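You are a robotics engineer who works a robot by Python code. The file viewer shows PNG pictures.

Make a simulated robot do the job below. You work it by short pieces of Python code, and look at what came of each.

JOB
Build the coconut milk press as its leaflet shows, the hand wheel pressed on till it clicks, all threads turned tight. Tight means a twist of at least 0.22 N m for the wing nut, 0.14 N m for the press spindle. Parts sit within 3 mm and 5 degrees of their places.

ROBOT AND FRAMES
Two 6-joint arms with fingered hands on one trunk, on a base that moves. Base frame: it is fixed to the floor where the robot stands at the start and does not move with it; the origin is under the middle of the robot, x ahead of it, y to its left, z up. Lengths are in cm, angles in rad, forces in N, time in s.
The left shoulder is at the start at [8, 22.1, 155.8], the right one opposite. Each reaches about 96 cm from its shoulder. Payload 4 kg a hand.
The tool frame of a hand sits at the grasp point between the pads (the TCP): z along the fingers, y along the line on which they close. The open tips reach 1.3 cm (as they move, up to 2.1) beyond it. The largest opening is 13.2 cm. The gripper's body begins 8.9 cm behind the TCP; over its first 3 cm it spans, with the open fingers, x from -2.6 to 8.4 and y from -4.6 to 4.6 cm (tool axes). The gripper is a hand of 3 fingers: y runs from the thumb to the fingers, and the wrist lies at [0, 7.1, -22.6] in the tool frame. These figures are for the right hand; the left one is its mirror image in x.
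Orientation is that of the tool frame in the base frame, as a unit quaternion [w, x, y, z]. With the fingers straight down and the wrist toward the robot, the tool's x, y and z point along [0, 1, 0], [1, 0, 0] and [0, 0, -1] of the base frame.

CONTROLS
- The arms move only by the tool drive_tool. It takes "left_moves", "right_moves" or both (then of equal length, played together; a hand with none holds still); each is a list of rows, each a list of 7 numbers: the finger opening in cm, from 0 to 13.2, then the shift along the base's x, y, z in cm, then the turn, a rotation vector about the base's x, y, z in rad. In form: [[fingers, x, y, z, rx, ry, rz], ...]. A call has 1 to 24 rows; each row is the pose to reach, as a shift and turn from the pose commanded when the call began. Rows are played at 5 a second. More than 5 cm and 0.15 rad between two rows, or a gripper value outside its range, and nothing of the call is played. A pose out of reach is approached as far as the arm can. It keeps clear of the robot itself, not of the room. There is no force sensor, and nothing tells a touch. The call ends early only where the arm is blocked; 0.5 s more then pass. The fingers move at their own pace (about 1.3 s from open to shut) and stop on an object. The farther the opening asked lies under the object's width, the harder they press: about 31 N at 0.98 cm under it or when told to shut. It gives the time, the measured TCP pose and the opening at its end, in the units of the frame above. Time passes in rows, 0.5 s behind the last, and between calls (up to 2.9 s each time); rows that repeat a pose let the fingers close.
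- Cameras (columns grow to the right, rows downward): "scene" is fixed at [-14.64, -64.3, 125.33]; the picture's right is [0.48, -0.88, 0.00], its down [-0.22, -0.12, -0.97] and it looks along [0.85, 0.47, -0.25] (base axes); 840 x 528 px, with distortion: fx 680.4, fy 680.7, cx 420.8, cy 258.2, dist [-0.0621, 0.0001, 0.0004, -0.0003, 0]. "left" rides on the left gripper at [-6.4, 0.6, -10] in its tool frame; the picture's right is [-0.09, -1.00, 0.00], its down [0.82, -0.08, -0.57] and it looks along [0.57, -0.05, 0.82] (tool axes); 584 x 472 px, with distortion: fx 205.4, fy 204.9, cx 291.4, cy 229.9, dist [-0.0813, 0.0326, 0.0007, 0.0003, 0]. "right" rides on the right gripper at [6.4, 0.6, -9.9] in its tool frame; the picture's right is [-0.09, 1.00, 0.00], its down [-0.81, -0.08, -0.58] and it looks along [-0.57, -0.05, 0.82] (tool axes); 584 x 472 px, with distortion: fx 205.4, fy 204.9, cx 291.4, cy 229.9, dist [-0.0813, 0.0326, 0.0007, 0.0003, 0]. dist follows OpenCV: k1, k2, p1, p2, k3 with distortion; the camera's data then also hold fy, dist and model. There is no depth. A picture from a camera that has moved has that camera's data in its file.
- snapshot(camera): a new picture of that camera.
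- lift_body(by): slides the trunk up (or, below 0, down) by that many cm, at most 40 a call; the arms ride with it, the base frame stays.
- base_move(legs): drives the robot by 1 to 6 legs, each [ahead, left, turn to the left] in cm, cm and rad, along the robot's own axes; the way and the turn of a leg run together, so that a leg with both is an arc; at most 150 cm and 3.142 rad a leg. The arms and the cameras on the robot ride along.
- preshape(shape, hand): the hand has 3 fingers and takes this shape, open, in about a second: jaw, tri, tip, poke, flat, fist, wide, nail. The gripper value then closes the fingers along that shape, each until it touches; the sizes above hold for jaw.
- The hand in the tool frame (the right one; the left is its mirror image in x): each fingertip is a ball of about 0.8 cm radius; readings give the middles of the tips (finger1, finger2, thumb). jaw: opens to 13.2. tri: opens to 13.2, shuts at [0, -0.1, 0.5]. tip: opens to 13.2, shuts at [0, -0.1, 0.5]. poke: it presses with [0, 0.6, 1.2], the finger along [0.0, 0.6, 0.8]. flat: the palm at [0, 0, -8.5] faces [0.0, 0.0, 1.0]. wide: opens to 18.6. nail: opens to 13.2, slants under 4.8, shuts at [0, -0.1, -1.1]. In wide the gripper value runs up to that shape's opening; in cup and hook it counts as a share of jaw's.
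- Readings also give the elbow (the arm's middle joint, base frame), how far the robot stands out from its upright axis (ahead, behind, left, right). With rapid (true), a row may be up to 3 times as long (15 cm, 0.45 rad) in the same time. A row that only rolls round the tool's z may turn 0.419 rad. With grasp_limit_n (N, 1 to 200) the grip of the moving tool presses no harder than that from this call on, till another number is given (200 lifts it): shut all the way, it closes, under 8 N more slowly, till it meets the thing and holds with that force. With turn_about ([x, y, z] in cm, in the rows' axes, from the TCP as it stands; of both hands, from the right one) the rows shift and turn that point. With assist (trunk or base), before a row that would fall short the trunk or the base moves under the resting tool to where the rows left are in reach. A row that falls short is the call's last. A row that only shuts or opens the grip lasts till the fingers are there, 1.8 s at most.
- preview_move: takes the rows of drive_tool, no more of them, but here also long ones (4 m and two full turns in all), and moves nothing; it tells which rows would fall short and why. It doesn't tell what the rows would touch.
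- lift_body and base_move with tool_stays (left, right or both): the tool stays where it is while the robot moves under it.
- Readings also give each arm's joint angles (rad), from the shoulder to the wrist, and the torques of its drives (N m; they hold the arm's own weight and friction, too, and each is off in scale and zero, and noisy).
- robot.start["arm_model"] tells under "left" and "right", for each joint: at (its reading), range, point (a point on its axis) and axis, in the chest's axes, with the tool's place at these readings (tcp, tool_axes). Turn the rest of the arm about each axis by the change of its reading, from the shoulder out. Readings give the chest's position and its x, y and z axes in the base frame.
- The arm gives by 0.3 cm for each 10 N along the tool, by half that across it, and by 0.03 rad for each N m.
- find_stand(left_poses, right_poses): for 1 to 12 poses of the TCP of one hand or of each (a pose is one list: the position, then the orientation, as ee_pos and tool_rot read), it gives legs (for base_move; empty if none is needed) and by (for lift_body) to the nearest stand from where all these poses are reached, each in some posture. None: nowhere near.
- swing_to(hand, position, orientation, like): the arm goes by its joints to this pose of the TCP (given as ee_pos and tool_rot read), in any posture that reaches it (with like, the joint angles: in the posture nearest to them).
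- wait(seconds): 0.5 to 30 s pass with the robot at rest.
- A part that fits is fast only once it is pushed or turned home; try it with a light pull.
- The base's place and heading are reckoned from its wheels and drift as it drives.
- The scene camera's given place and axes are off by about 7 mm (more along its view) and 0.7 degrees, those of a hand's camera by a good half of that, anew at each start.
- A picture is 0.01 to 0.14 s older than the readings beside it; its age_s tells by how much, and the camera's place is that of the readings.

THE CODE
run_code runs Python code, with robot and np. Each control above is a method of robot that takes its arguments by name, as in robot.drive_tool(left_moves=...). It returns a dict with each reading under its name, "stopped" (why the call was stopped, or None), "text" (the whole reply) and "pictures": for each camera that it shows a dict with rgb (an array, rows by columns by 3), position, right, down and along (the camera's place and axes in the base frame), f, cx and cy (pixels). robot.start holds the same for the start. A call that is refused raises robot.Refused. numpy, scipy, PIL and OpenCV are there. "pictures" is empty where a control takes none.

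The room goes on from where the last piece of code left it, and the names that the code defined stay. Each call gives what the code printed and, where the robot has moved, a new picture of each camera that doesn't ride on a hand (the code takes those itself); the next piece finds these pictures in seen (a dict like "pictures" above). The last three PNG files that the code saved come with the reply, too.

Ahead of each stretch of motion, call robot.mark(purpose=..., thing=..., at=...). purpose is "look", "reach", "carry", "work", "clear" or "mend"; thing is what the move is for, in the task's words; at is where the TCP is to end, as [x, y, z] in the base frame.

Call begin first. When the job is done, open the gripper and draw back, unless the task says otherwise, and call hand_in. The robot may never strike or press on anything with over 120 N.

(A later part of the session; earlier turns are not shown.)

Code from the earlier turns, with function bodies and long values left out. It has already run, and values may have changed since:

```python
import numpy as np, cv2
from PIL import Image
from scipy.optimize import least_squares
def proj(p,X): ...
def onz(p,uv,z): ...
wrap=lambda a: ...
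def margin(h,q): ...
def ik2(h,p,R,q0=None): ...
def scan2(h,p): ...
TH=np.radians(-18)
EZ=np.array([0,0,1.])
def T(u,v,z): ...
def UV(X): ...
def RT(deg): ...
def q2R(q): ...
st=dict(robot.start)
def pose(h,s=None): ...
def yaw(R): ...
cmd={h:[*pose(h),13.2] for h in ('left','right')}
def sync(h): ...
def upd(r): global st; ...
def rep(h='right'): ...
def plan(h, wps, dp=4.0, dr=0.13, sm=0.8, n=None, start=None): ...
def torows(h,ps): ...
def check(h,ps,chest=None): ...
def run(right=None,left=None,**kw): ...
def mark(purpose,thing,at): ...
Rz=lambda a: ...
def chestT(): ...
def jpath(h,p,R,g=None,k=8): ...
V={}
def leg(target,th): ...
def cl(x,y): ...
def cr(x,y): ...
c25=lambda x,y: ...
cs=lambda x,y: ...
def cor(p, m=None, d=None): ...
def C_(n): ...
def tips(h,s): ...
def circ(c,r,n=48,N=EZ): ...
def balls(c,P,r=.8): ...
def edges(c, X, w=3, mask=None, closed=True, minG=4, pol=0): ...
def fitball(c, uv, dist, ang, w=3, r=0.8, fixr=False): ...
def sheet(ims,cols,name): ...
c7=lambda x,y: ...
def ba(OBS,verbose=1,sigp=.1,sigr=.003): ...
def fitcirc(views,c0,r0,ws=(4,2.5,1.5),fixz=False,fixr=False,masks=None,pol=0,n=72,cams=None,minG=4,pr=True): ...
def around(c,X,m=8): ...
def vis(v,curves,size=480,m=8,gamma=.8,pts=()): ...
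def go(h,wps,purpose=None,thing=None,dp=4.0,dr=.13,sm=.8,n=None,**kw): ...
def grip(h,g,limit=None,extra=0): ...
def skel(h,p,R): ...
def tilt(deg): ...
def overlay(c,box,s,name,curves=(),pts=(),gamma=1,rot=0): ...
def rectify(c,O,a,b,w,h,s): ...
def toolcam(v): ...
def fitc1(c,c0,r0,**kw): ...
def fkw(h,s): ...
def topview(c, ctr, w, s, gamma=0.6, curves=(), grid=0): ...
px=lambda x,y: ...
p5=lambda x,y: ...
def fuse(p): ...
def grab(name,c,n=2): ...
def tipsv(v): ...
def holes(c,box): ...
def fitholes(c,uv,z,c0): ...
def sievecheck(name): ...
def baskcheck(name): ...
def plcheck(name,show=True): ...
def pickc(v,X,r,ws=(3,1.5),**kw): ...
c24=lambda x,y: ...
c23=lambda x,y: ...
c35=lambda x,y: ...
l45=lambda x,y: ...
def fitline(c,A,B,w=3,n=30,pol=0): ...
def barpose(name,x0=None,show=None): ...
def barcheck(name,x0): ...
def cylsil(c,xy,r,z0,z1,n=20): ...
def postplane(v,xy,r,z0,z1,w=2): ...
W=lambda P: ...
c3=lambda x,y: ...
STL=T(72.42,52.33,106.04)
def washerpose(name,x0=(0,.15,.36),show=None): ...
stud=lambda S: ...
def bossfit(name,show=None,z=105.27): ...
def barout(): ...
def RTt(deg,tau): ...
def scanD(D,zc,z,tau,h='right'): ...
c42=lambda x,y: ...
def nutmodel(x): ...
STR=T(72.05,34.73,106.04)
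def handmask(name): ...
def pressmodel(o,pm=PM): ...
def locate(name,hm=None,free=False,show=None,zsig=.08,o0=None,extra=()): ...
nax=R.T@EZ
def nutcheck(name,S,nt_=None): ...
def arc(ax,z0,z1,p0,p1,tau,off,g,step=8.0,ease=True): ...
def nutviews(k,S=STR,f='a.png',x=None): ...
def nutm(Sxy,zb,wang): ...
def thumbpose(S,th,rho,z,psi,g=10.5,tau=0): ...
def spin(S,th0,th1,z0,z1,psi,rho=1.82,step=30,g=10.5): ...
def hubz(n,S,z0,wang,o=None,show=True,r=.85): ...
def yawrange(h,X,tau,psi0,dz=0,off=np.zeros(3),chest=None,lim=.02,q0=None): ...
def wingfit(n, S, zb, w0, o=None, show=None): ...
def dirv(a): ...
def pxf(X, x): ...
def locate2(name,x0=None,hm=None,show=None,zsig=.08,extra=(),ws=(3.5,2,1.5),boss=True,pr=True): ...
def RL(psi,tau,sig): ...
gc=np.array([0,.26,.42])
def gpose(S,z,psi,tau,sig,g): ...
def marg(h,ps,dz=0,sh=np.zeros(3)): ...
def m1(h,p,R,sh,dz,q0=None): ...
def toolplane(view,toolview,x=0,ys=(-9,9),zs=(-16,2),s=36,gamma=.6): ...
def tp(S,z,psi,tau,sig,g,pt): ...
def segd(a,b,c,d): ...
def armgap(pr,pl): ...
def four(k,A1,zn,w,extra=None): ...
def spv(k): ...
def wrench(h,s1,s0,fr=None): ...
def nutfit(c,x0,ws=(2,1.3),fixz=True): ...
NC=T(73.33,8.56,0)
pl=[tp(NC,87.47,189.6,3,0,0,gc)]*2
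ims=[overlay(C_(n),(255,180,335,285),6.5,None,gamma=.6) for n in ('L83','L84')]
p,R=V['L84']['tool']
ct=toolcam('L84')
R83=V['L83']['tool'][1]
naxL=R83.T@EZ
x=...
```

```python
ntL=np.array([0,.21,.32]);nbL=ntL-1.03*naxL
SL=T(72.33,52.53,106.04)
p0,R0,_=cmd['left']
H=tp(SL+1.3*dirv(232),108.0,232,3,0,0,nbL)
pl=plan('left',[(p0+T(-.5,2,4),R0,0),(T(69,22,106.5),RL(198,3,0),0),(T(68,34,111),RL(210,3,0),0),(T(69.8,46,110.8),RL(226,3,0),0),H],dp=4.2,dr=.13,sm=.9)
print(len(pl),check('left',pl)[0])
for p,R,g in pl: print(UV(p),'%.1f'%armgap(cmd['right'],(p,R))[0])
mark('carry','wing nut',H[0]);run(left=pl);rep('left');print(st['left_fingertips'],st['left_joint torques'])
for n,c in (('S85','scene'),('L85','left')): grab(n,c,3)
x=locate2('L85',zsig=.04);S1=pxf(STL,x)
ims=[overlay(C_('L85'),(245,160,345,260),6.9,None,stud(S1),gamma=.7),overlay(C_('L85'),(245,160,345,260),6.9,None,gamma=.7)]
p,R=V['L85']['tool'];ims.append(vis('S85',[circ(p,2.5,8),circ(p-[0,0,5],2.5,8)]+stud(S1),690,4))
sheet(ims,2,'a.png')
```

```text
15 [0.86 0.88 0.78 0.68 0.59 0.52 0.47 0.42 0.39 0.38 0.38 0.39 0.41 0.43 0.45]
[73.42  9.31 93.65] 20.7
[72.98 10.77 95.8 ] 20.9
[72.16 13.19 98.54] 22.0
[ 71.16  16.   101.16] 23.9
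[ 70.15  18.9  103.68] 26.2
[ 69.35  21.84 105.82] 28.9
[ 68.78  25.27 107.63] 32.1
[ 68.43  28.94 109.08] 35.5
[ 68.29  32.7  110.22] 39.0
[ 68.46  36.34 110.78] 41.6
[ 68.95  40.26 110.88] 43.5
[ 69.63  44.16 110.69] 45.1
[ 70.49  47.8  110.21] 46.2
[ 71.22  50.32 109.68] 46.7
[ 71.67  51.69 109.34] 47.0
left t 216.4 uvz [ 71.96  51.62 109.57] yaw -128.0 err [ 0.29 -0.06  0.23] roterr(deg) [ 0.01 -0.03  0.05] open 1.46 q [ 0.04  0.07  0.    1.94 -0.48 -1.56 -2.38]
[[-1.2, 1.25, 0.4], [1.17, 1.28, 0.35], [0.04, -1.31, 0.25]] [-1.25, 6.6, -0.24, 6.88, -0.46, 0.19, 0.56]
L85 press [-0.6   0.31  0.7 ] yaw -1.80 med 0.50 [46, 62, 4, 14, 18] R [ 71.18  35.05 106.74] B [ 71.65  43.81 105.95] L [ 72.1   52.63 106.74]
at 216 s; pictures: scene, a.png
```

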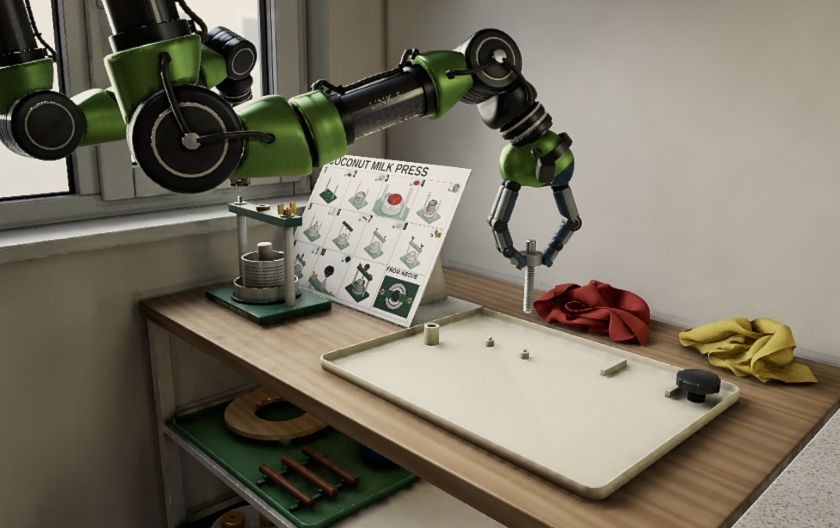

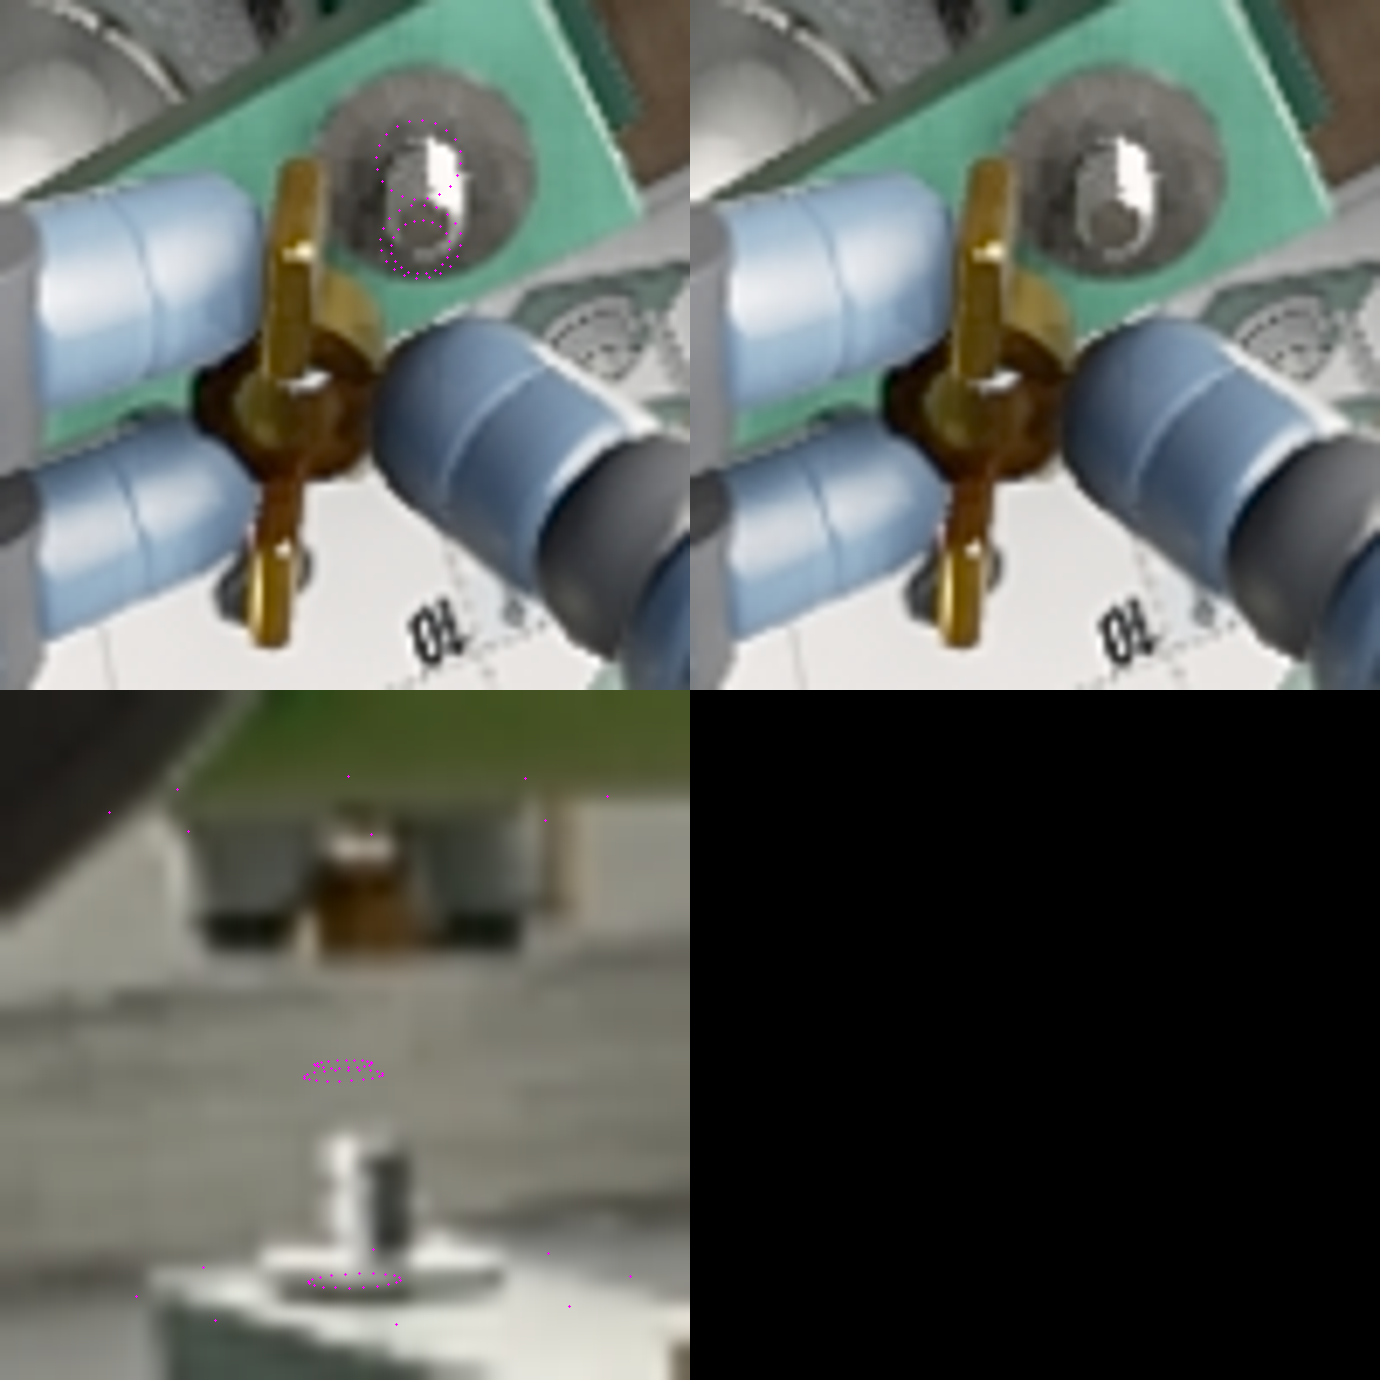

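```python
c=C_('L85');p,R=V['L85']['tool']
for z in (105.8,105.95,106.1):
    x1=fitc1(c,onz(c,(245+422/6.9-.5,160+226/6.9-.5),z),.27,ws=(1.2,1.),fixz=True)
    x2=fitc1(c,onz(c,(245+425/6.9-.5,160+172/6.9-.5),z-1.32),1.2,ws=(2,1.2),fixz=True)
    print(z,'stud',UV(x1[:3]),x1[3:],'washer',UV(x2[:3]),x2[3:],'in tool',R.T@(x1[:3]-p))
# hand mask for the left hand
def handmask(n):
    m=np.zeros((472,584),np.uint8);c=toolcam(n);t=np.array(V[n]['st'][V[n]['cam']+'_fingertips'])
    for k,q in enumerate(t):
        s=np.sign(q[1]) if k==2 or abs(q[1])>.3 else 1
        pts=[q,np.array([q[0],s*(2.0+.8*abs(q[1])),-.7]),np.array([q[0],s*(3.4+.55*abs(q[1])),-4]),np.array([q[0],s*3,-8.5])]
        if k==2: pts[1]=np.array([q[0],s*(1.4+.85*abs(q[1])),-1.2]);pts[2]=np.array([q[0],s*(3.9+.55*abs(q[1])),-4])
        for a,b,r in zip(pts[:-1],pts[1:],(1.05,1.35,1.4)):
            for X in np.linspace(a,b,12):
                d=(X-c['position'])@c['along']
                if d>2: cv2.circle(m,tuple(int(round(v)) for v in proj(c,X)),int(205*r/d+1.5),1,-1)
    return m>0
HML=handmask('L85');HML[175:258,268:302]=True
x=locate2('L85',hm=HML,zsig=.04)
a=V['L85']['rgb'].copy();a[HML]//=2;Image.fromarray(a).resize((1168,944)).save('a.png')
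cs=C_('S85');nb=p+R@nbL
print('scene px: nut bottom',proj(cs,nb),'stud',proj(cs,SL))
print(V['S85']['rgb'][181:188,232:250,2]);print(V['S85']['rgb'][181:188,232:250,0]);print(V['S85']['rgb'][195:207,230:250,1])
```

```text
105.8 stud [ 72.28  52.58 105.8 ] [0.27] washer [ 72.29  52.57 104.48] [1.29] in tool [-0.28 -1.15  3.69]
105.95 stud [ 72.22  52.61 105.95] [0.26] washer [ 72.23  52.6  104.63] [1.28] in tool [-0.35 -1.13  3.55]
106.1 stud [ 72.16  52.65 106.1 ] [0.26] washer [ 72.18  52.63 104.78] [1.27] in tool [-0.41 -1.12  3.4 ]
L85 press [-0.37  0.27  0.01] yaw -1.45 med 0.09 [7, 14, 0, 14, 0] R [ 71.46  35.   106.05] B [ 71.88  43.77 105.26] L [ 72.28  52.59 106.05]
scene px: nut bottom [238.99 184.78] stud [239.4  195.11]
[[ 44  48  50  50  32  15  31  30  32  17  38  29  33  38  47  64  79  54]
 [ 47  51  53  49  19   2   0   4   0  17  45  32  34  40  48  65  74  52]
 [ 46  48  44  27  21   0   0   5  11  21  40  35  29  35  39  47  53  45]
 [  9  10   3  16  71   8   2   9  10  17  27  27   8   9   8  22  73  75]
 [ 19  20  16  44 100  18   9  16  13  20  21  16  15  17  15  31  94  97]
 [ 88  86  80  87  98  57  54  58  56  62  70  73  80  78  73  74  91  89]
 [112 109  98  95  97  98  97 100 100 102 103 106 107 100  94  94  84  79]]
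[[ 52  54  55  55  40  30  55  59  58  35  48  34  38  44  53  70  90  75]
 [ 53  57  58  56  30  20  23  36  32  42  59  38  38  44  52  70  84  73]
 [ 51  53  50  38  39  26  31  44  52  54  60  44  33  38  43  51  62  65]
 [ 13  15  11  33  98  42  39  52  55  55  52  39  14  12  11  27  83  91]
 [ 24  25  25  62 129  50  43  54  54  57  47  31  23  22  20  37 103 110]
 [ 95  93  89 103 120  81  79  87  87  90  92  89  91  87  81  83 101 100]
 [120 118 108 107 112 114 115 120 121 123 121 120 120 112 105 105  96  91]]
[[113 115 115 115 114 112 110 119 137 129 131 117 115 115 113 111 111 109 106 105]
 [115 118 118 119 118 117 115 159 219 154 129  95 106 105 104 103 103 102 100 100]
 [117 117 117 116 116 115 114 156 219 110  51  55 106 110 109 106 105 104 102 103]
 [113 111 111 112 114 115 110 121 186 141  52  53 108 114 115 113 113 111 107 102]
 [109 110 109 110 114 113 111 145 209 131  49  60 128 113 113 113 110  93  85  78]
 [111 110 109 106 111 109 107 145 211 142  48  49 110 113  97  85  79  75  71  73]
 [107 105 103 101 128 133 128 130 183 154  45  52 144 192 155 128 119 101  97  98]
 [100 107 114 123 200 222 222 222 222 160  92 117 217 230 225 218 185 149 137 128]
 [157 168 182 179 151 119 116 135 158 142 128 105 125 125 123 120 111 182 184 173]
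 [156 185 217 215 172  94  77  61  68  65  64  68 108 122 133 147 171 204 203 199]
 [ 75  81  94 143 187 198 201 198 191 176 177 191 205 210 212 214 216 212 210 207]
 [ 60  59  56  63  71  76 114 184 204 194 189 208 210 213 216 217 217 213 213 211]]
at 216 s; pictures: a.png
```

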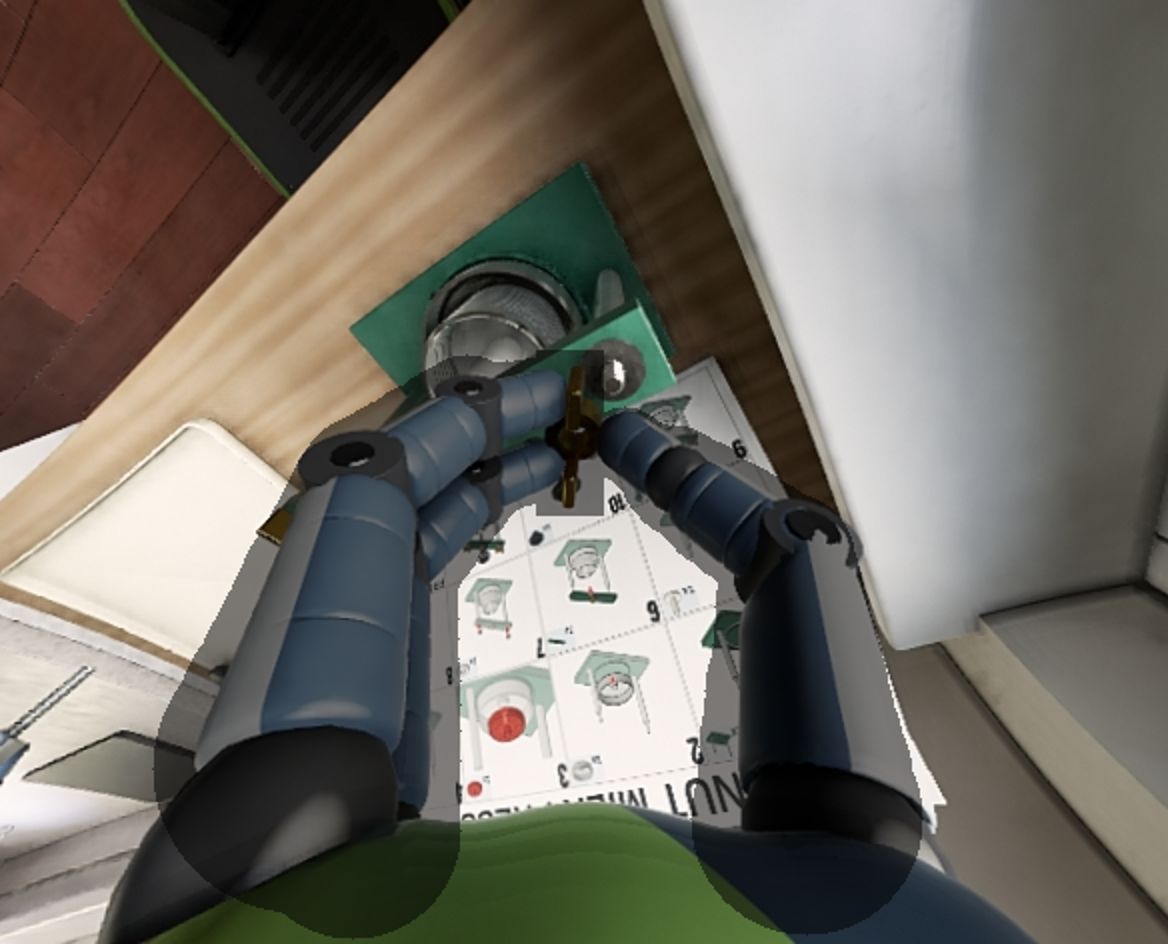

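```python
SL=T(72.24,52.60,105.97)
p,R=V['L85']['tool'];nb=p+R@nbL;d=np.r_[SL[:2],106.5]-nb;print(UV(nb),UV(d))
p0,R0,_=cmd['left']
pl=[(p0+d*np.array([a,a,b]),R0,0) for a,b in ((.55,.3),(1,.7),(1,1))]
mark('carry','wing nut',pl[-1][0]);run(left=pl);rep('left');print(st['left_joint torques'])
for n,c in (('S86','scene'),('L86','left')): grab(n,c,3)
def chk(k):
    c=C_('L%d'%k);p,R=V['L%d'%k]['tool'];nb=p+R@nbL;print('nut bottom',UV(nb),'stud-nut',UV(SL-nb))
    x=locate2('L%d'%k,hm=HML,zsig=.02);print('by bar',UV(pxf(STL,x)+T(-.04,.01,0)-nb))
    ims=[overlay(c,(245,160,345,260),6.9,None,[circ(SL-[0,0,1.32],1.28,50),circ(SL,.27,16),circ(nb,.85,30)],gamma=.7),vis('S%d'%k,[circ(SL+[0,0,3],2.5,8),circ(SL-[0,0,2],2.5,8),circ(nb,.85,30)],690,4)]
    sheet(ims,2,'a.png');print(V['S%d'%k]['rgb'][188:203,230:250,0])
chk(86)
```

```text
[ 71.77  51.47 108.21] [ 0.47  1.13 -1.71]
left t 217.5 uvz [ 72.38  52.61 107.58] yaw -128.0 err [ 0.24 -0.2  -0.05] roterr(deg) [ 0.01 -0.03  0.05] open 1.46 q [ 0.07  0.07  0.    1.89 -0.47 -1.5  -2.38]
[-0.13, 6.65, -0.28, 7.0, -0.36, 0.18, 0.57]
nut bottom [ 72.17  52.47 106.29] stud-nut [ 0.07  0.13 -0.32]
L86 press [-0.41  0.04 -0.  ] yaw -1.85 med 0.12 [0, 13, 0, 14, 0] R [ 71.36  34.78 106.04] B [ 71.84  43.54 105.25] L [ 72.3   52.36 106.04]
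by bar [ 0.08 -0.1  -0.25]
[[ 38  43  43  40  32  26  70 159  96  50  67  47  47  51  55  58  68  85  59  57]
 [ 42  42  42  40  33  30  77 205 166 131  89  59  48  50  53  56  65  81  60  62]
 [ 50  40  42  40  35  32  42 118 106  93  66  64  49  49  51  54  63  73  52  59]
 [ 63  41  44  43  37  27  13  33  34  32  47  73  53  49  53  56  63  64  51  61]
 [ 85  43  41  38  27  19  14  21  30  28  42  61  51  46  49  50  47  48  54  58]
 [ 70  18  12  13  15  44  25  24  38  33  45  58  48  19  18  19  29  78  89  92]
 [ 46  22  20  22  31  67  33  28  40  32  43  53  39  23  19  18  32  95 102 100]
 [118 100  88  95  96 112  76  75  88  52  50  68  89  80  69  68  82 101 100  97]
 [117 117 117 117 116 117 115 141 168  89  57  55 105 102  98  98  98  97  96  95]
 [113 113 113 112 112 111 111 137 178  73  18  33 101 104 102 100 100  99  98  98]
 [109 108 107 106 109 110 107 114 172 100  27  32  98 107 107 105 107 106 103  97]
 [106 106 106 106 109 109 108 132 193 106  32  49 122 109 107 108 105  89  82  74]
 [107 106 105 103 107 106 106 138 204 118  33  43 107 110  94  83  77  73  69  70]
 [103 102 100  99 127 132 130 133 183 136  36  50 145 194 154 125 113  91  87  90]
 [101 108 114 124 201 225 226 225 223 145  80 113 215 231 225 218 183 142 126 119]]
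at 217 s; pictures: scene, a.png
```

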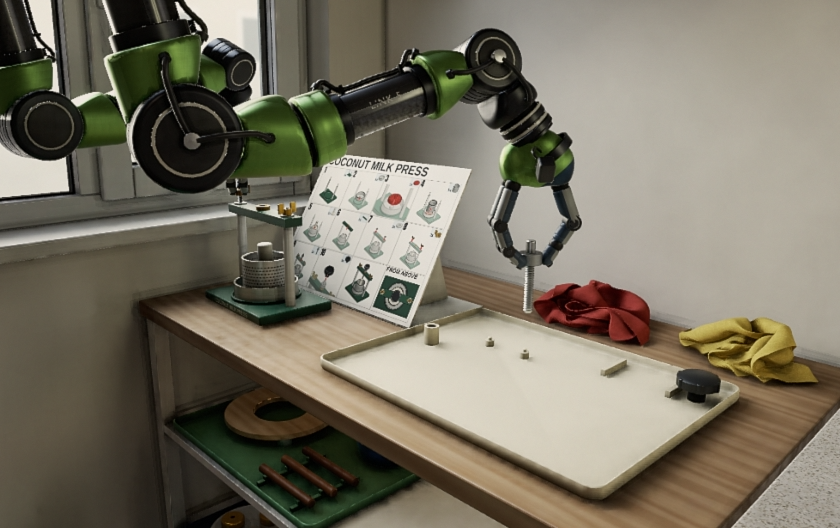

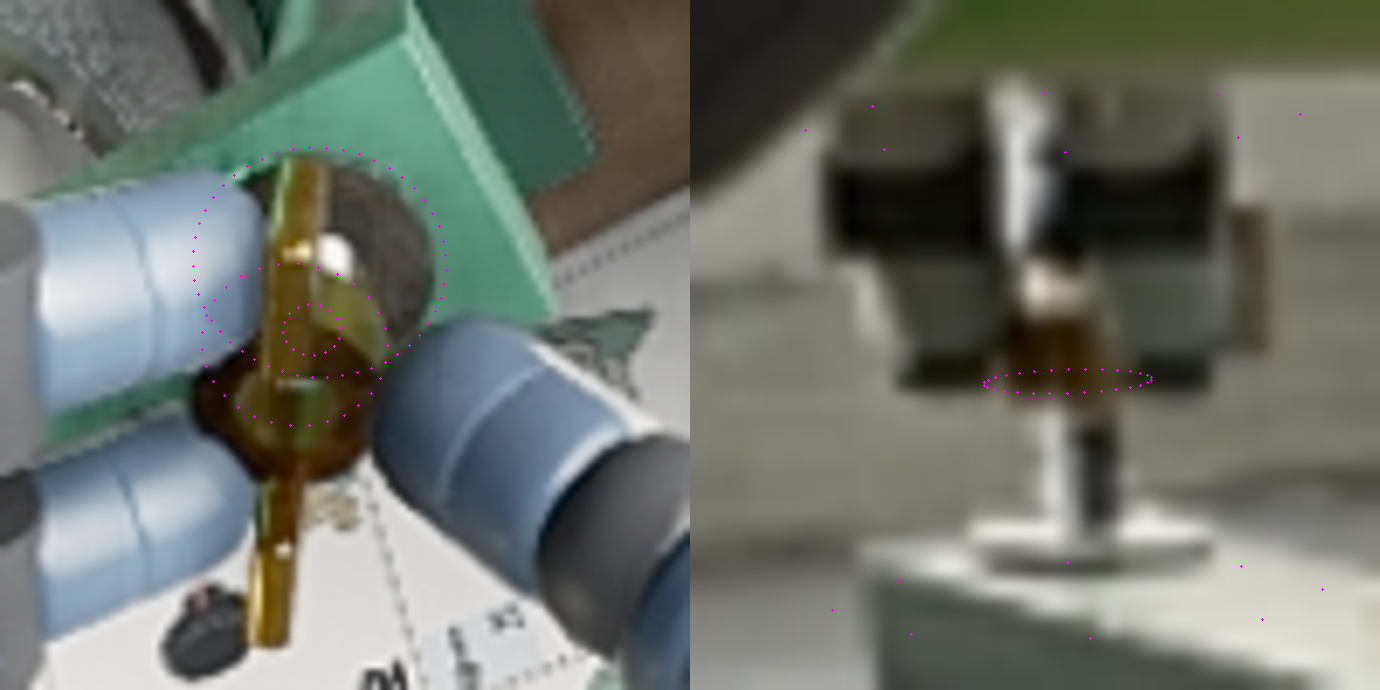

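```python
p0,R0,_=cmd['left']
pl=[(p0+T(.12,.03,dz),R0,0) for dz in (-.1,-.4,-.7,-.95)]
mark('carry','wing nut',pl[-1][0]);run(left=pl);rep('left');print(st['left_joint torques'],st['left_fingertips'])
for n,c in (('S87','scene'),('L87','left')): grab(n,c,3)
chk(87);wrench('left',V['L87']['st'],V['L86']['st'])
```

```text
left t 218.8 uvz [ 72.49  52.78 106.54] yaw -128.0 err [ 0.22 -0.06 -0.14] roterr(deg) [ 0.01 -0.03  0.05] open 1.32 q [ 0.07  0.07  0.    1.86 -0.47 -1.48 -2.36]
[-0.66, 7.55, -0.13, 7.12, -0.12, 0.42, 0.65] [[-1.2, 1.25, 0.4], [1.23, 1.22, 0.38], [0.05, -1.31, 0.28]]
nut bottom [ 72.31  52.61 105.22] stud-nut [-0.07 -0.01  0.75]
L87 press [-0.41  0.15  0.  ] yaw -1.87 med 0.10 [0, 12, 1, 12, 0] R [ 71.36  34.89 106.04] B [ 71.84  43.65 105.25] L [ 72.3   52.47 106.04]
by bar [-0.05 -0.13  0.82]
[[ 23  26  19   8   2  16  86 161 133  56  10  14  21  33  33  19  11  46  87  98]
 [  5   6   6   4   3  20 100 191 107  28   2   4   5   8   9   7   7  35  52  66]
 [  6   7   8   7   4  26 113 170  68  11   4   8   8   9  10   9   8  30  50  68]
 [  7   7   6   7   4  19  87 132  39   3   5   7   7   8   8   7   6  23  54  64]
 [  6   9  10  10   8  10  44  84  20   4  13  14   8  10  11  12  13  26  55  59]
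 [ 27  28  31  30  26  19  22  29   6  29  62  61  34  36  38  42  44  58  69  70]
 [ 51  31  33  32  29  23  22  20  31  96 116  81  43  35  38  41  43  58  70  73]
 [ 60  30  32  31  26  22  19  10  25  82  99  69  43  29  32  34  39  51  60  66]
 [ 68  31  32  30  25  18  13  13  13  26  36  50  49  28  28  32  37  48  57  65]
 [ 72  32  30  30  23  11  10  17  18  16  23  40  43  30  28  31  34  35  41  51]
 [ 76  21   9   9   8   5  17  14  23  22  25  43  43  37  16  16  19  29  72  80]
 [ 92  29  11  11  13  24  31  14  18  20  23  42  43  31  12   8  10  28  77  77]
 [109  85  65  64  71  90  75  54  61  46  23  42  80  88  68  57  57  56  71  69]
 [107 107 106 106 132 141 138 142 176 108  26  46 138 175 150 131 125 101  97  92]
 [101 108 117 125 203 226 227 228 215 110  47  99 207 224 222 212 169 133 122 119]]
F [ 1.11 -0.88  0.29] M [ 0.    0.   -0.06] sd Mz 0.11
at 219 s; pictures: scene, a.png
```

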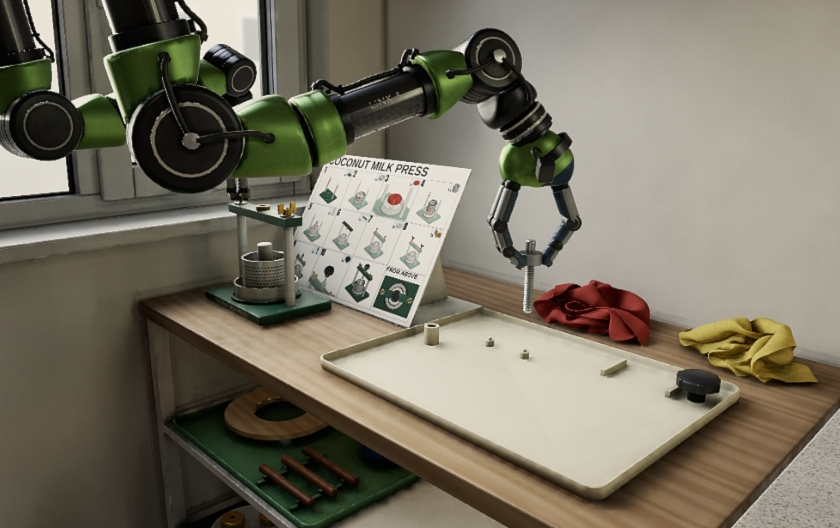

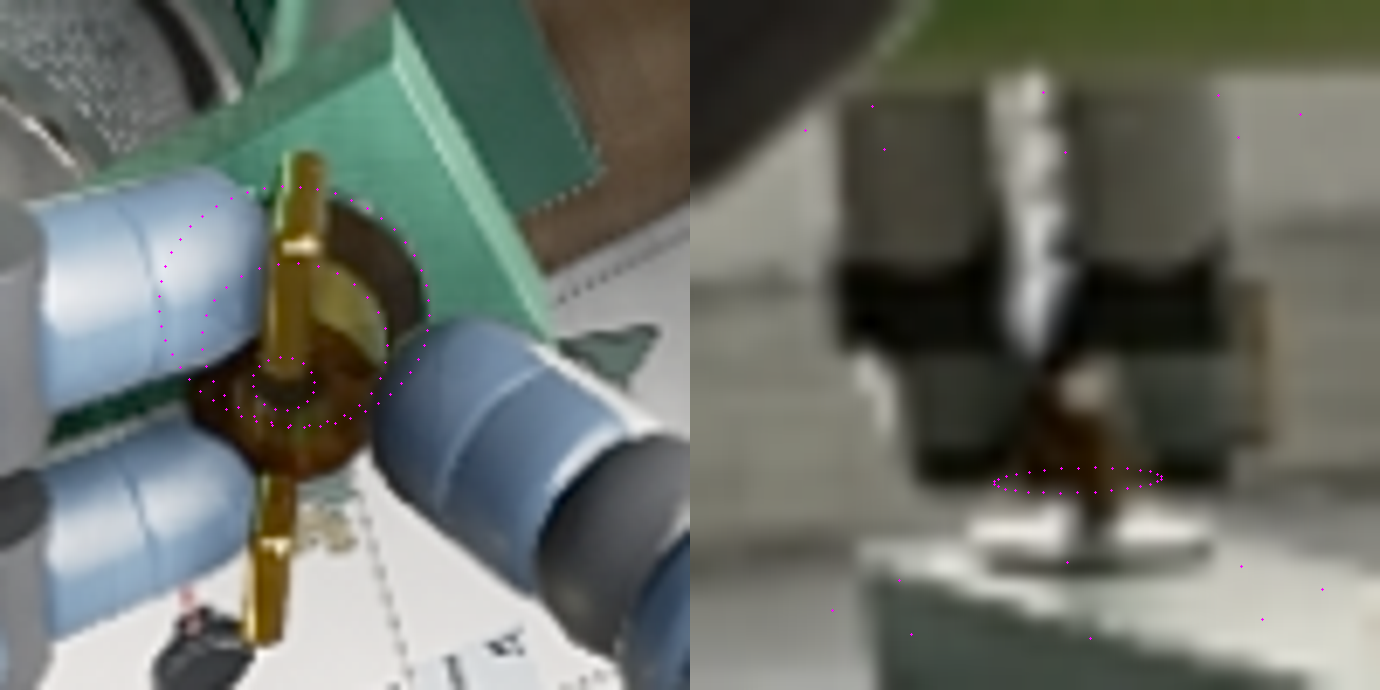

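```python
p0,R0,_=cmd['left'];nbc=p0+R0@nbL;AXL=nbc+T(-.04,-.03,0);print(UV(AXL))
pl=[tp(AXL,nbc[2]+dz,ps_,3,0,0,nbL) for dz,ps_ in ((-.25,232),(-.45,231),(-.5,226),(-.5,219),(-.5,212),(-.5,205),(-.5,201))]
print(check('left',pl)[0])
mark('work','wing nut',pl[-1][0]);run(left=pl);rep('left');print(st['left_joint torques'],st['left_fingertips'])
for n,c in (('S88','scene'),('L88','left')): grab(n,c,3)
chk(88);wrench('left',V['L88']['st'],V['L87']['st'])
```

```text
[ 72.08  52.63 105.34]
[0.54 0.55 0.54 0.42 0.3  0.16 0.09]
left t 220.8 uvz [ 72.5   52.43 106.2 ] yaw -158.7 err [ 0.2  -0.29  0.02] roterr(deg) [ 0.21 -0.1   0.32] open 1.11 q [ 0.13  0.03  0.    1.9  -0.15 -1.3  -2.9 ]
[0.91, 5.78, -0.15, 5.94, -0.39, 0.12, 0.33] [[-1.21, 1.34, 0.39], [1.21, 0.95, 0.41], [0.08, -1.19, 0.31]]
nut bottom [ 72.28  52.42 104.94] stud-nut [-0.04  0.18  1.03]
L88 press [-0.38  0.05 -0.14] yaw -1.51 med 0.09 [55, 2, 0, 12, 21] R [ 71.44  34.79 105.9 ] B [ 71.87  43.55 105.11] L [ 72.27  52.37 105.9 ]
by bar [-0.05 -0.04  0.96]
[[ 17  61  56  49  54  61  69  60  52  44  30  30  88 185 117  49  31  32  23  17]
 [  5  33  57  46  48  53  54  37  29  28  32  33  84 184 149 137 121 117  80  36]
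 [  2   5  18  18  20  20  17  17  30  35  41  36  54 110 109 116 117 109  83  61]
 [  3   5   4   6   5   5   3  14  32  39  42  37  40  54  41  36  42  59  76  66]
 [  3   6   7   6   7   6   4  14  31  37  40  31  37  59  50  27  18  46  81  77]
 [  2  13  18   8   5   6   4   8  24  31  30  27  36  44  58  51  21  33  72  79]
 [ 12  15  17  12   8  14  12  11  17  28  30  47  67  43  37  48  26  25  61  86]
 [ 23  17  16   7   4  24  35  36  39  45  51  69  75  59  36  36  47  21  54  96]
 [ 29  20  16  10   2   4  17  31  37  40  45  58  65  65  41  30  47  19  50 102]
 [ 27  24  16   8   2   0   3  18  34  38  41  47  57  60  41  25  37  19  48 102]
 [ 27  24  16   5   1  11   2   5  22  32  34  41  48  51  30  21  43  15  44  88]
 [ 27   4   2   0  20  63  16   3   7  23  28  35  35  26  13  17  36   9  36  72]
 [ 26  10   3  11  67 113  55  45  54  44   9   1   5   6  13  25  27  31  62  76]
 [ 89  58  46  47 116 139 134 138 175 119  28  17  43  43  65 104 104  94  96  95]
 [111 116 123 129 205 226 226 228 218 117  46  72 122 126 147 175 135 111 110 108]]
F [-0.96  1.97 -3.03] M [-0.02 -0.   -0.16] sd Mz 0.12
at 221 s; pictures: scene, a.png
```

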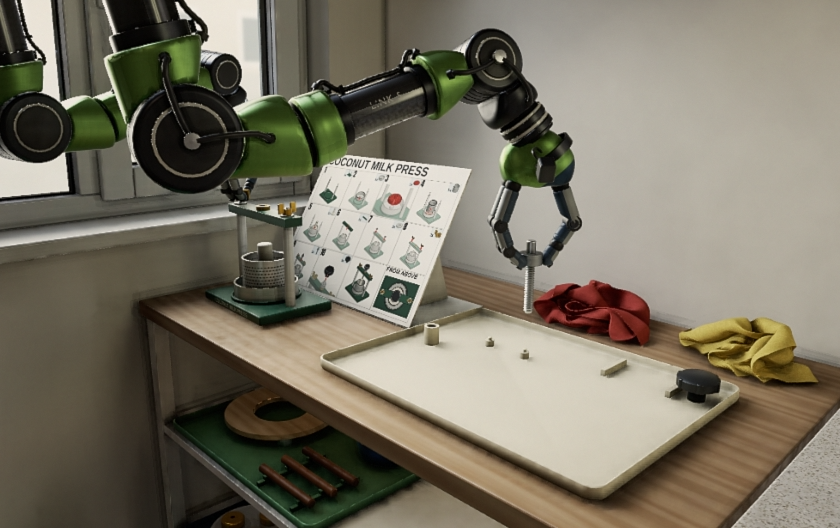

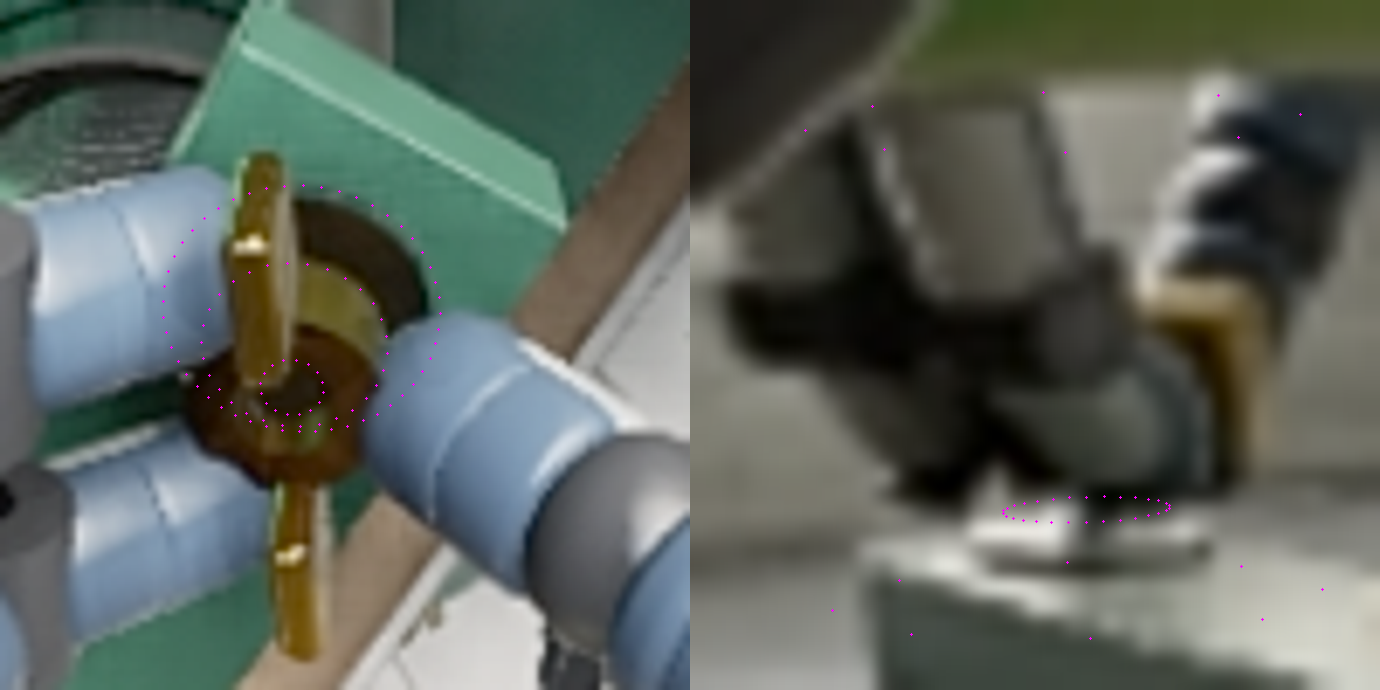

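```python
AXS=T(72.10,52.62,0)   # stud axis in the left hand's commanded frame
p0,R0,_=cmd['left'];ps=[(p0+[0,0,.3],R0,2.8)]
seq=[(5.0,2.8,21,2.0,106.45,204,2.5),(7.0,4.4,19,1.95,106.7,209,2),(9.0,6.3,15,1.9,106.8,214,1.5),(10.5,8.2,9,1.9,106.8,219,1),(10.5,9.7,2,1.85,106.8,223,.4),(10.5,10.5,-8,1.8,106.8,225,0),(10.5,10.5,-26,1.8,106.8,225,0)]
for g,ge,th,rho,z,psi,tau in seq:
    p,R,_=thumbpose(AXS,th,rho,z,psi,ge,tau);ps.append((p,R,g))
sp=spin(AXS,-26,-26-360-360,106.8,106.55,225,rho=1.78)
print(check('left',ps+sp)[0].min())
mark('work','wing nut',sp[-1][0]);run(left=ps+sp,grasp_limit_n=200);rep('left');print(st['left_fingertips'],st['left_joint torques'])
for n,c in (('S89','scene'),('L89','left')): grab(n,c,3)
print([UV(t) for t in tipsv('L89')])
def lview(k,w,zb,hm=None):
    n='L%d'%k;hm=handmask(n);x=locate2(n,hm=hm,zsig=.04);A1=pxf(STL,x)+T(-.04,.03,0);ims=[]
    for v,cv,X in (('L',nutmodel(nutm(A1,zb+x[2],w)),A1),('S',nutmodel(nutm(T(72.3,52.5,0),zb,w)),T(72.3,52.5,0))):
        c=C_(v+str(k));b=around(c,[circ(np.r_[X[:2],104.5],2.6,8),circ(np.r_[X[:2],107.5],2.6,8)],2);ims.append(overlay(c,b,690/max(b[2]-b[0],b[3]-b[1]),None,cv,gamma=.6))
    sheet(ims,2,'a.png');return x,A1
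lview(89,122,105.0)
```

```text
0.08504251903738735
left t 228.5 uvz [ 69.54  47.44 106.9 ] yaw -134.8 err [ 0.23 -0.04 -0.07] roterr(deg) [-0.08  0.14  0.17] open 10.52 q [-0.08 -0.04  0.    1.99 -0.52 -1.47 -2.34]
[[-1.08, 5.99, 0.51], [1.22, 5.99, 0.52], [0.1, -6.42, 0.31]] [-2.44, 5.58, -0.22, 7.19, 0.42, -0.09, 0.55]
[array([ 64.59,  43.95, 106.39]), array([ 66.22,  42.33, 106.38]), array([ 74.19,  51.91, 106.55])]
L89 press [-0.22  0.16 -0.1 ] yaw -1.34 med 0.20 [71, 87, 4, 10, 38] R [ 71.63  34.9  105.94] B [ 72.03  43.66 105.15] L [ 72.41  52.49 105.94]
at 229 s; pictures: scene, a.png
```

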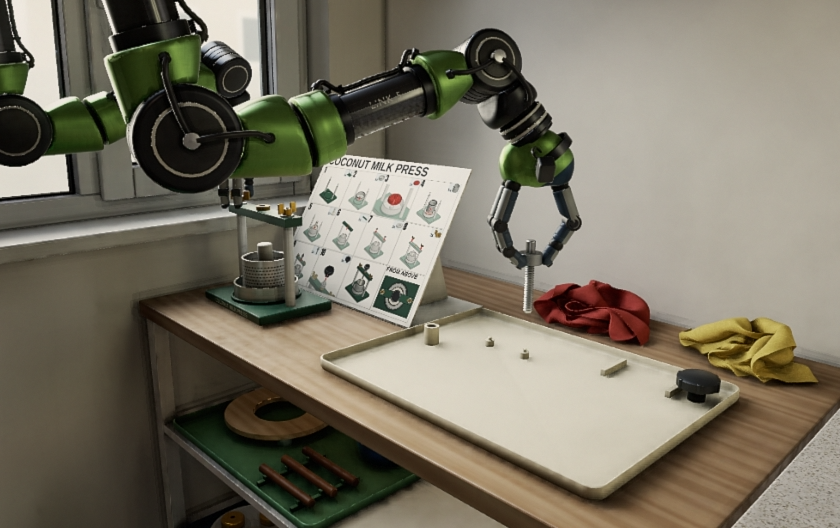

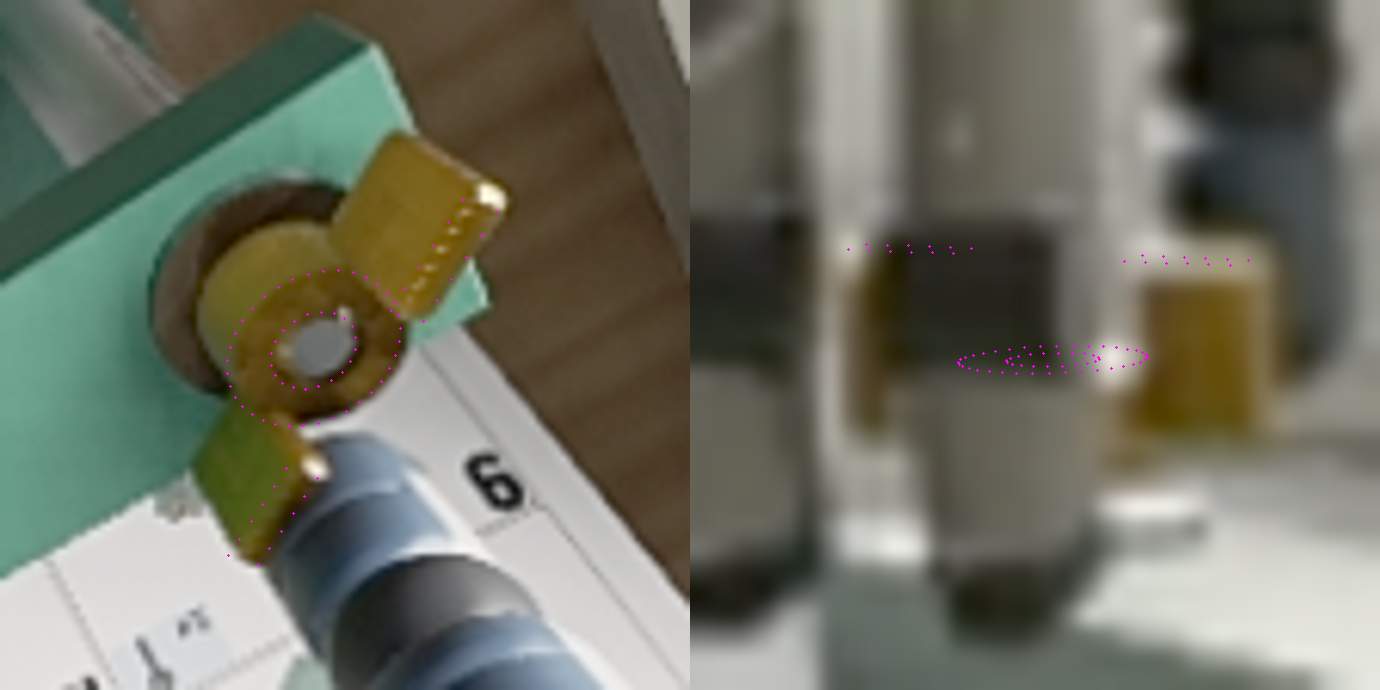

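```python
def standout(n,A,wang,h0,rs=.27,rh=.84,show=True,hm=None):
    c=C_(n);ztop=A[2]
    xs=np.r_[A[:2],rs]
    # stud top disc (z fixed), then hub top rim on the same axis with free height
    for w in (1.5,1.0,1.0):
        X=circ(np.r_[xs[:2],ztop],xs[2],30);E,N,I=edges(c,X,w,None,minG=1.5)
        s=least_squares(lambda y:np.r_[np.sum((proj(c,circ(np.r_[y[:2],ztop],y[2],30)[I])-E)*N,1),(y[2]-rs)/.03],xs,loss='cauchy',f_scale=.3);xs=s.x
    E1=E;xh=np.array([h0,rh,0.])
    tc=c['position']-np.r_[xs[:2],ztop];tc[2]=0;tc/=np.linalg.norm(tc);sd=np.cross(EZ,tc);wd=dirv(wang)
    M=lambda y:circ(np.r_[xs[:2],ztop-y[0]]+y[2]*sd,y[1],60)
    for w in (1.5,1.0):
        X=M(xh);d=X-X.mean(0);mk=abs(d@wd)/rh<.8
        if hm is not None:
            uv=proj(c,X).round().astype(int);mk&=~hm[uv[:,1],uv[:,0]]
        E,N,I=edges(c,X,w,mk,minG=2)
        s=least_squares(lambda y:np.r_[np.sum((proj(c,M(y)[I])-E)*N,1),(y[1]-rh)/.005],xh,loss='cauchy',f_scale=.3);xh=s.x
    print(n,'stud',UV(np.r_[xs[:2],ztop]),'r %.2f'%xs[2],'stand-out %.3f'%xh[0],'rh %.3f side %.3f'%tuple(xh[1:]),len(I))
    b=around(c,[M(xh)],5)
    return overlay(c,b,460/(b[2]-b[0]),None,[M(xh),circ(np.r_[xs[:2],ztop],xs[2],30)],np.vstack([E1,E]),gamma=.55)
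ims=[]
for n,w,h in (('L74',22,.22),('L75',22,.22),('L79',8,.22)):
    x=locate2(n,zsig=.04,pr=False);ims.append(standout(n,pxf(STR,x)+T(-.03,.05,0),w,h))
x=locate2('L89',hm=handmask('L89'),zsig=.04,pr=False);ims.append(standout('L89',pxf(STL,x)+T(-.04,.05,0),130,0.))
for n,w,h in (('R67',42,0),('R68',118,.18)):
    x=locate2(n,np.zeros(4),zsig=.04,pr=False);ims.append(standout(n,pxf(STR,x)+T(-.06,.06,0),w,h))
sheet(ims,3,'a.png')
```

```text
L74 stud [ 71.45  34.99 105.95] r 0.32 stand-out 0.301 rh 0.841 side 0.004 30
L75 stud [ 71.48  34.95 105.94] r 0.31 stand-out 0.253 rh 0.856 side -0.037 29
L79 stud [ 71.57  34.94 105.87] r 0.31 stand-out 0.297 rh 0.858 side -0.007 29
L89 stud [ 72.37  52.59 105.94] r 0.30 stand-out -0.028 rh 0.841 side 0.003 32
R67 stud [ 72.09  34.7  106.14] r 0.29 stand-out 0.055 rh 0.840 side -0.016 31
R68 stud [ 72.07  34.77 105.93] r 0.29 stand-out 0.230 rh 0.840 side 0.004 24
at 229 s; pictures: a.png
```

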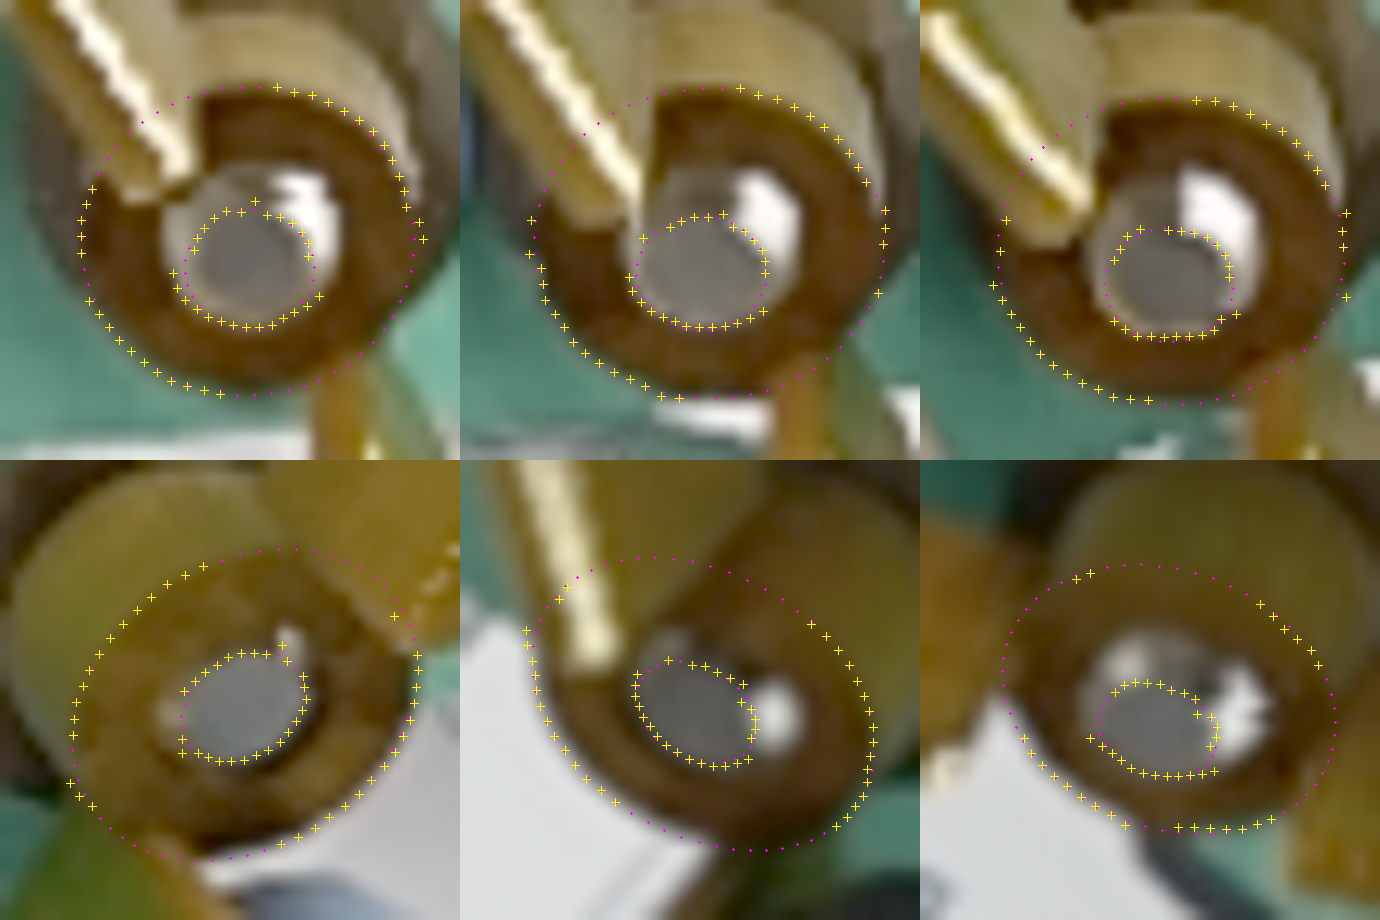

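```python
AXS=T(72.12,52.62,0)
sp=spin(AXS,-26,-26-768,106.55,106.28,225,rho=1.78,step=32)
print(len(sp),check('left',sp)[0].min())
mark('work','wing nut',sp[-1][0]);run(left=sp);rep('left');print(st['left_fingertips'],st['left_joint torques'])
for n,c in (('S90','scene'),('L90','left')): grab(n,c,3)
print([UV(t) for t in tipsv('L90')]);wrench('left',V['L90']['st'],V['L86']['st'])
x,A1=lview(90,82,104.8)
standout('L90',pxf(STL,x)+T(-.04,.08,0),82,.24).save('b.png')
```

```text
24 0.4938472200419022
left t 234.5 uvz [ 68.63  46.43 106.69] yaw -135.1 err [ 0.4  -0.12 -0.01] roterr(deg) [ 0.03  0.11 -0.09] open 10.63 q [-0.11 -0.07  0.    2.01 -0.53 -1.47 -2.31]
[[-1.08, 5.99, 0.51], [1.22, 5.99, 0.52], [-0.02, -6.6, 0.27]] [-2.22, 3.12, -0.2, 6.79, 0.78, -0.89, 0.45]
[array([ 63.59,  43.  , 106.19]), array([ 65.21,  41.37, 106.19]), array([ 73.27,  51.12, 106.44])]
F [-5.45 -4.78  0.01] M [ 0.   -0.01 -0.11] sd Mz 0.12
L90 press [-0.32  0.14 -0.12] yaw -1.34 med 0.12 [68, 88, 10, 9, 39] R [ 71.53  34.88 105.92] B [ 71.93  43.64 105.13] L [ 72.31  52.47 105.92]
L90 stud [ 72.3   52.57 105.92] r 0.29 stand-out 0.247 rh 0.841 side -0.029 34
at 235 s; pictures: scene, a.png, b.png
```

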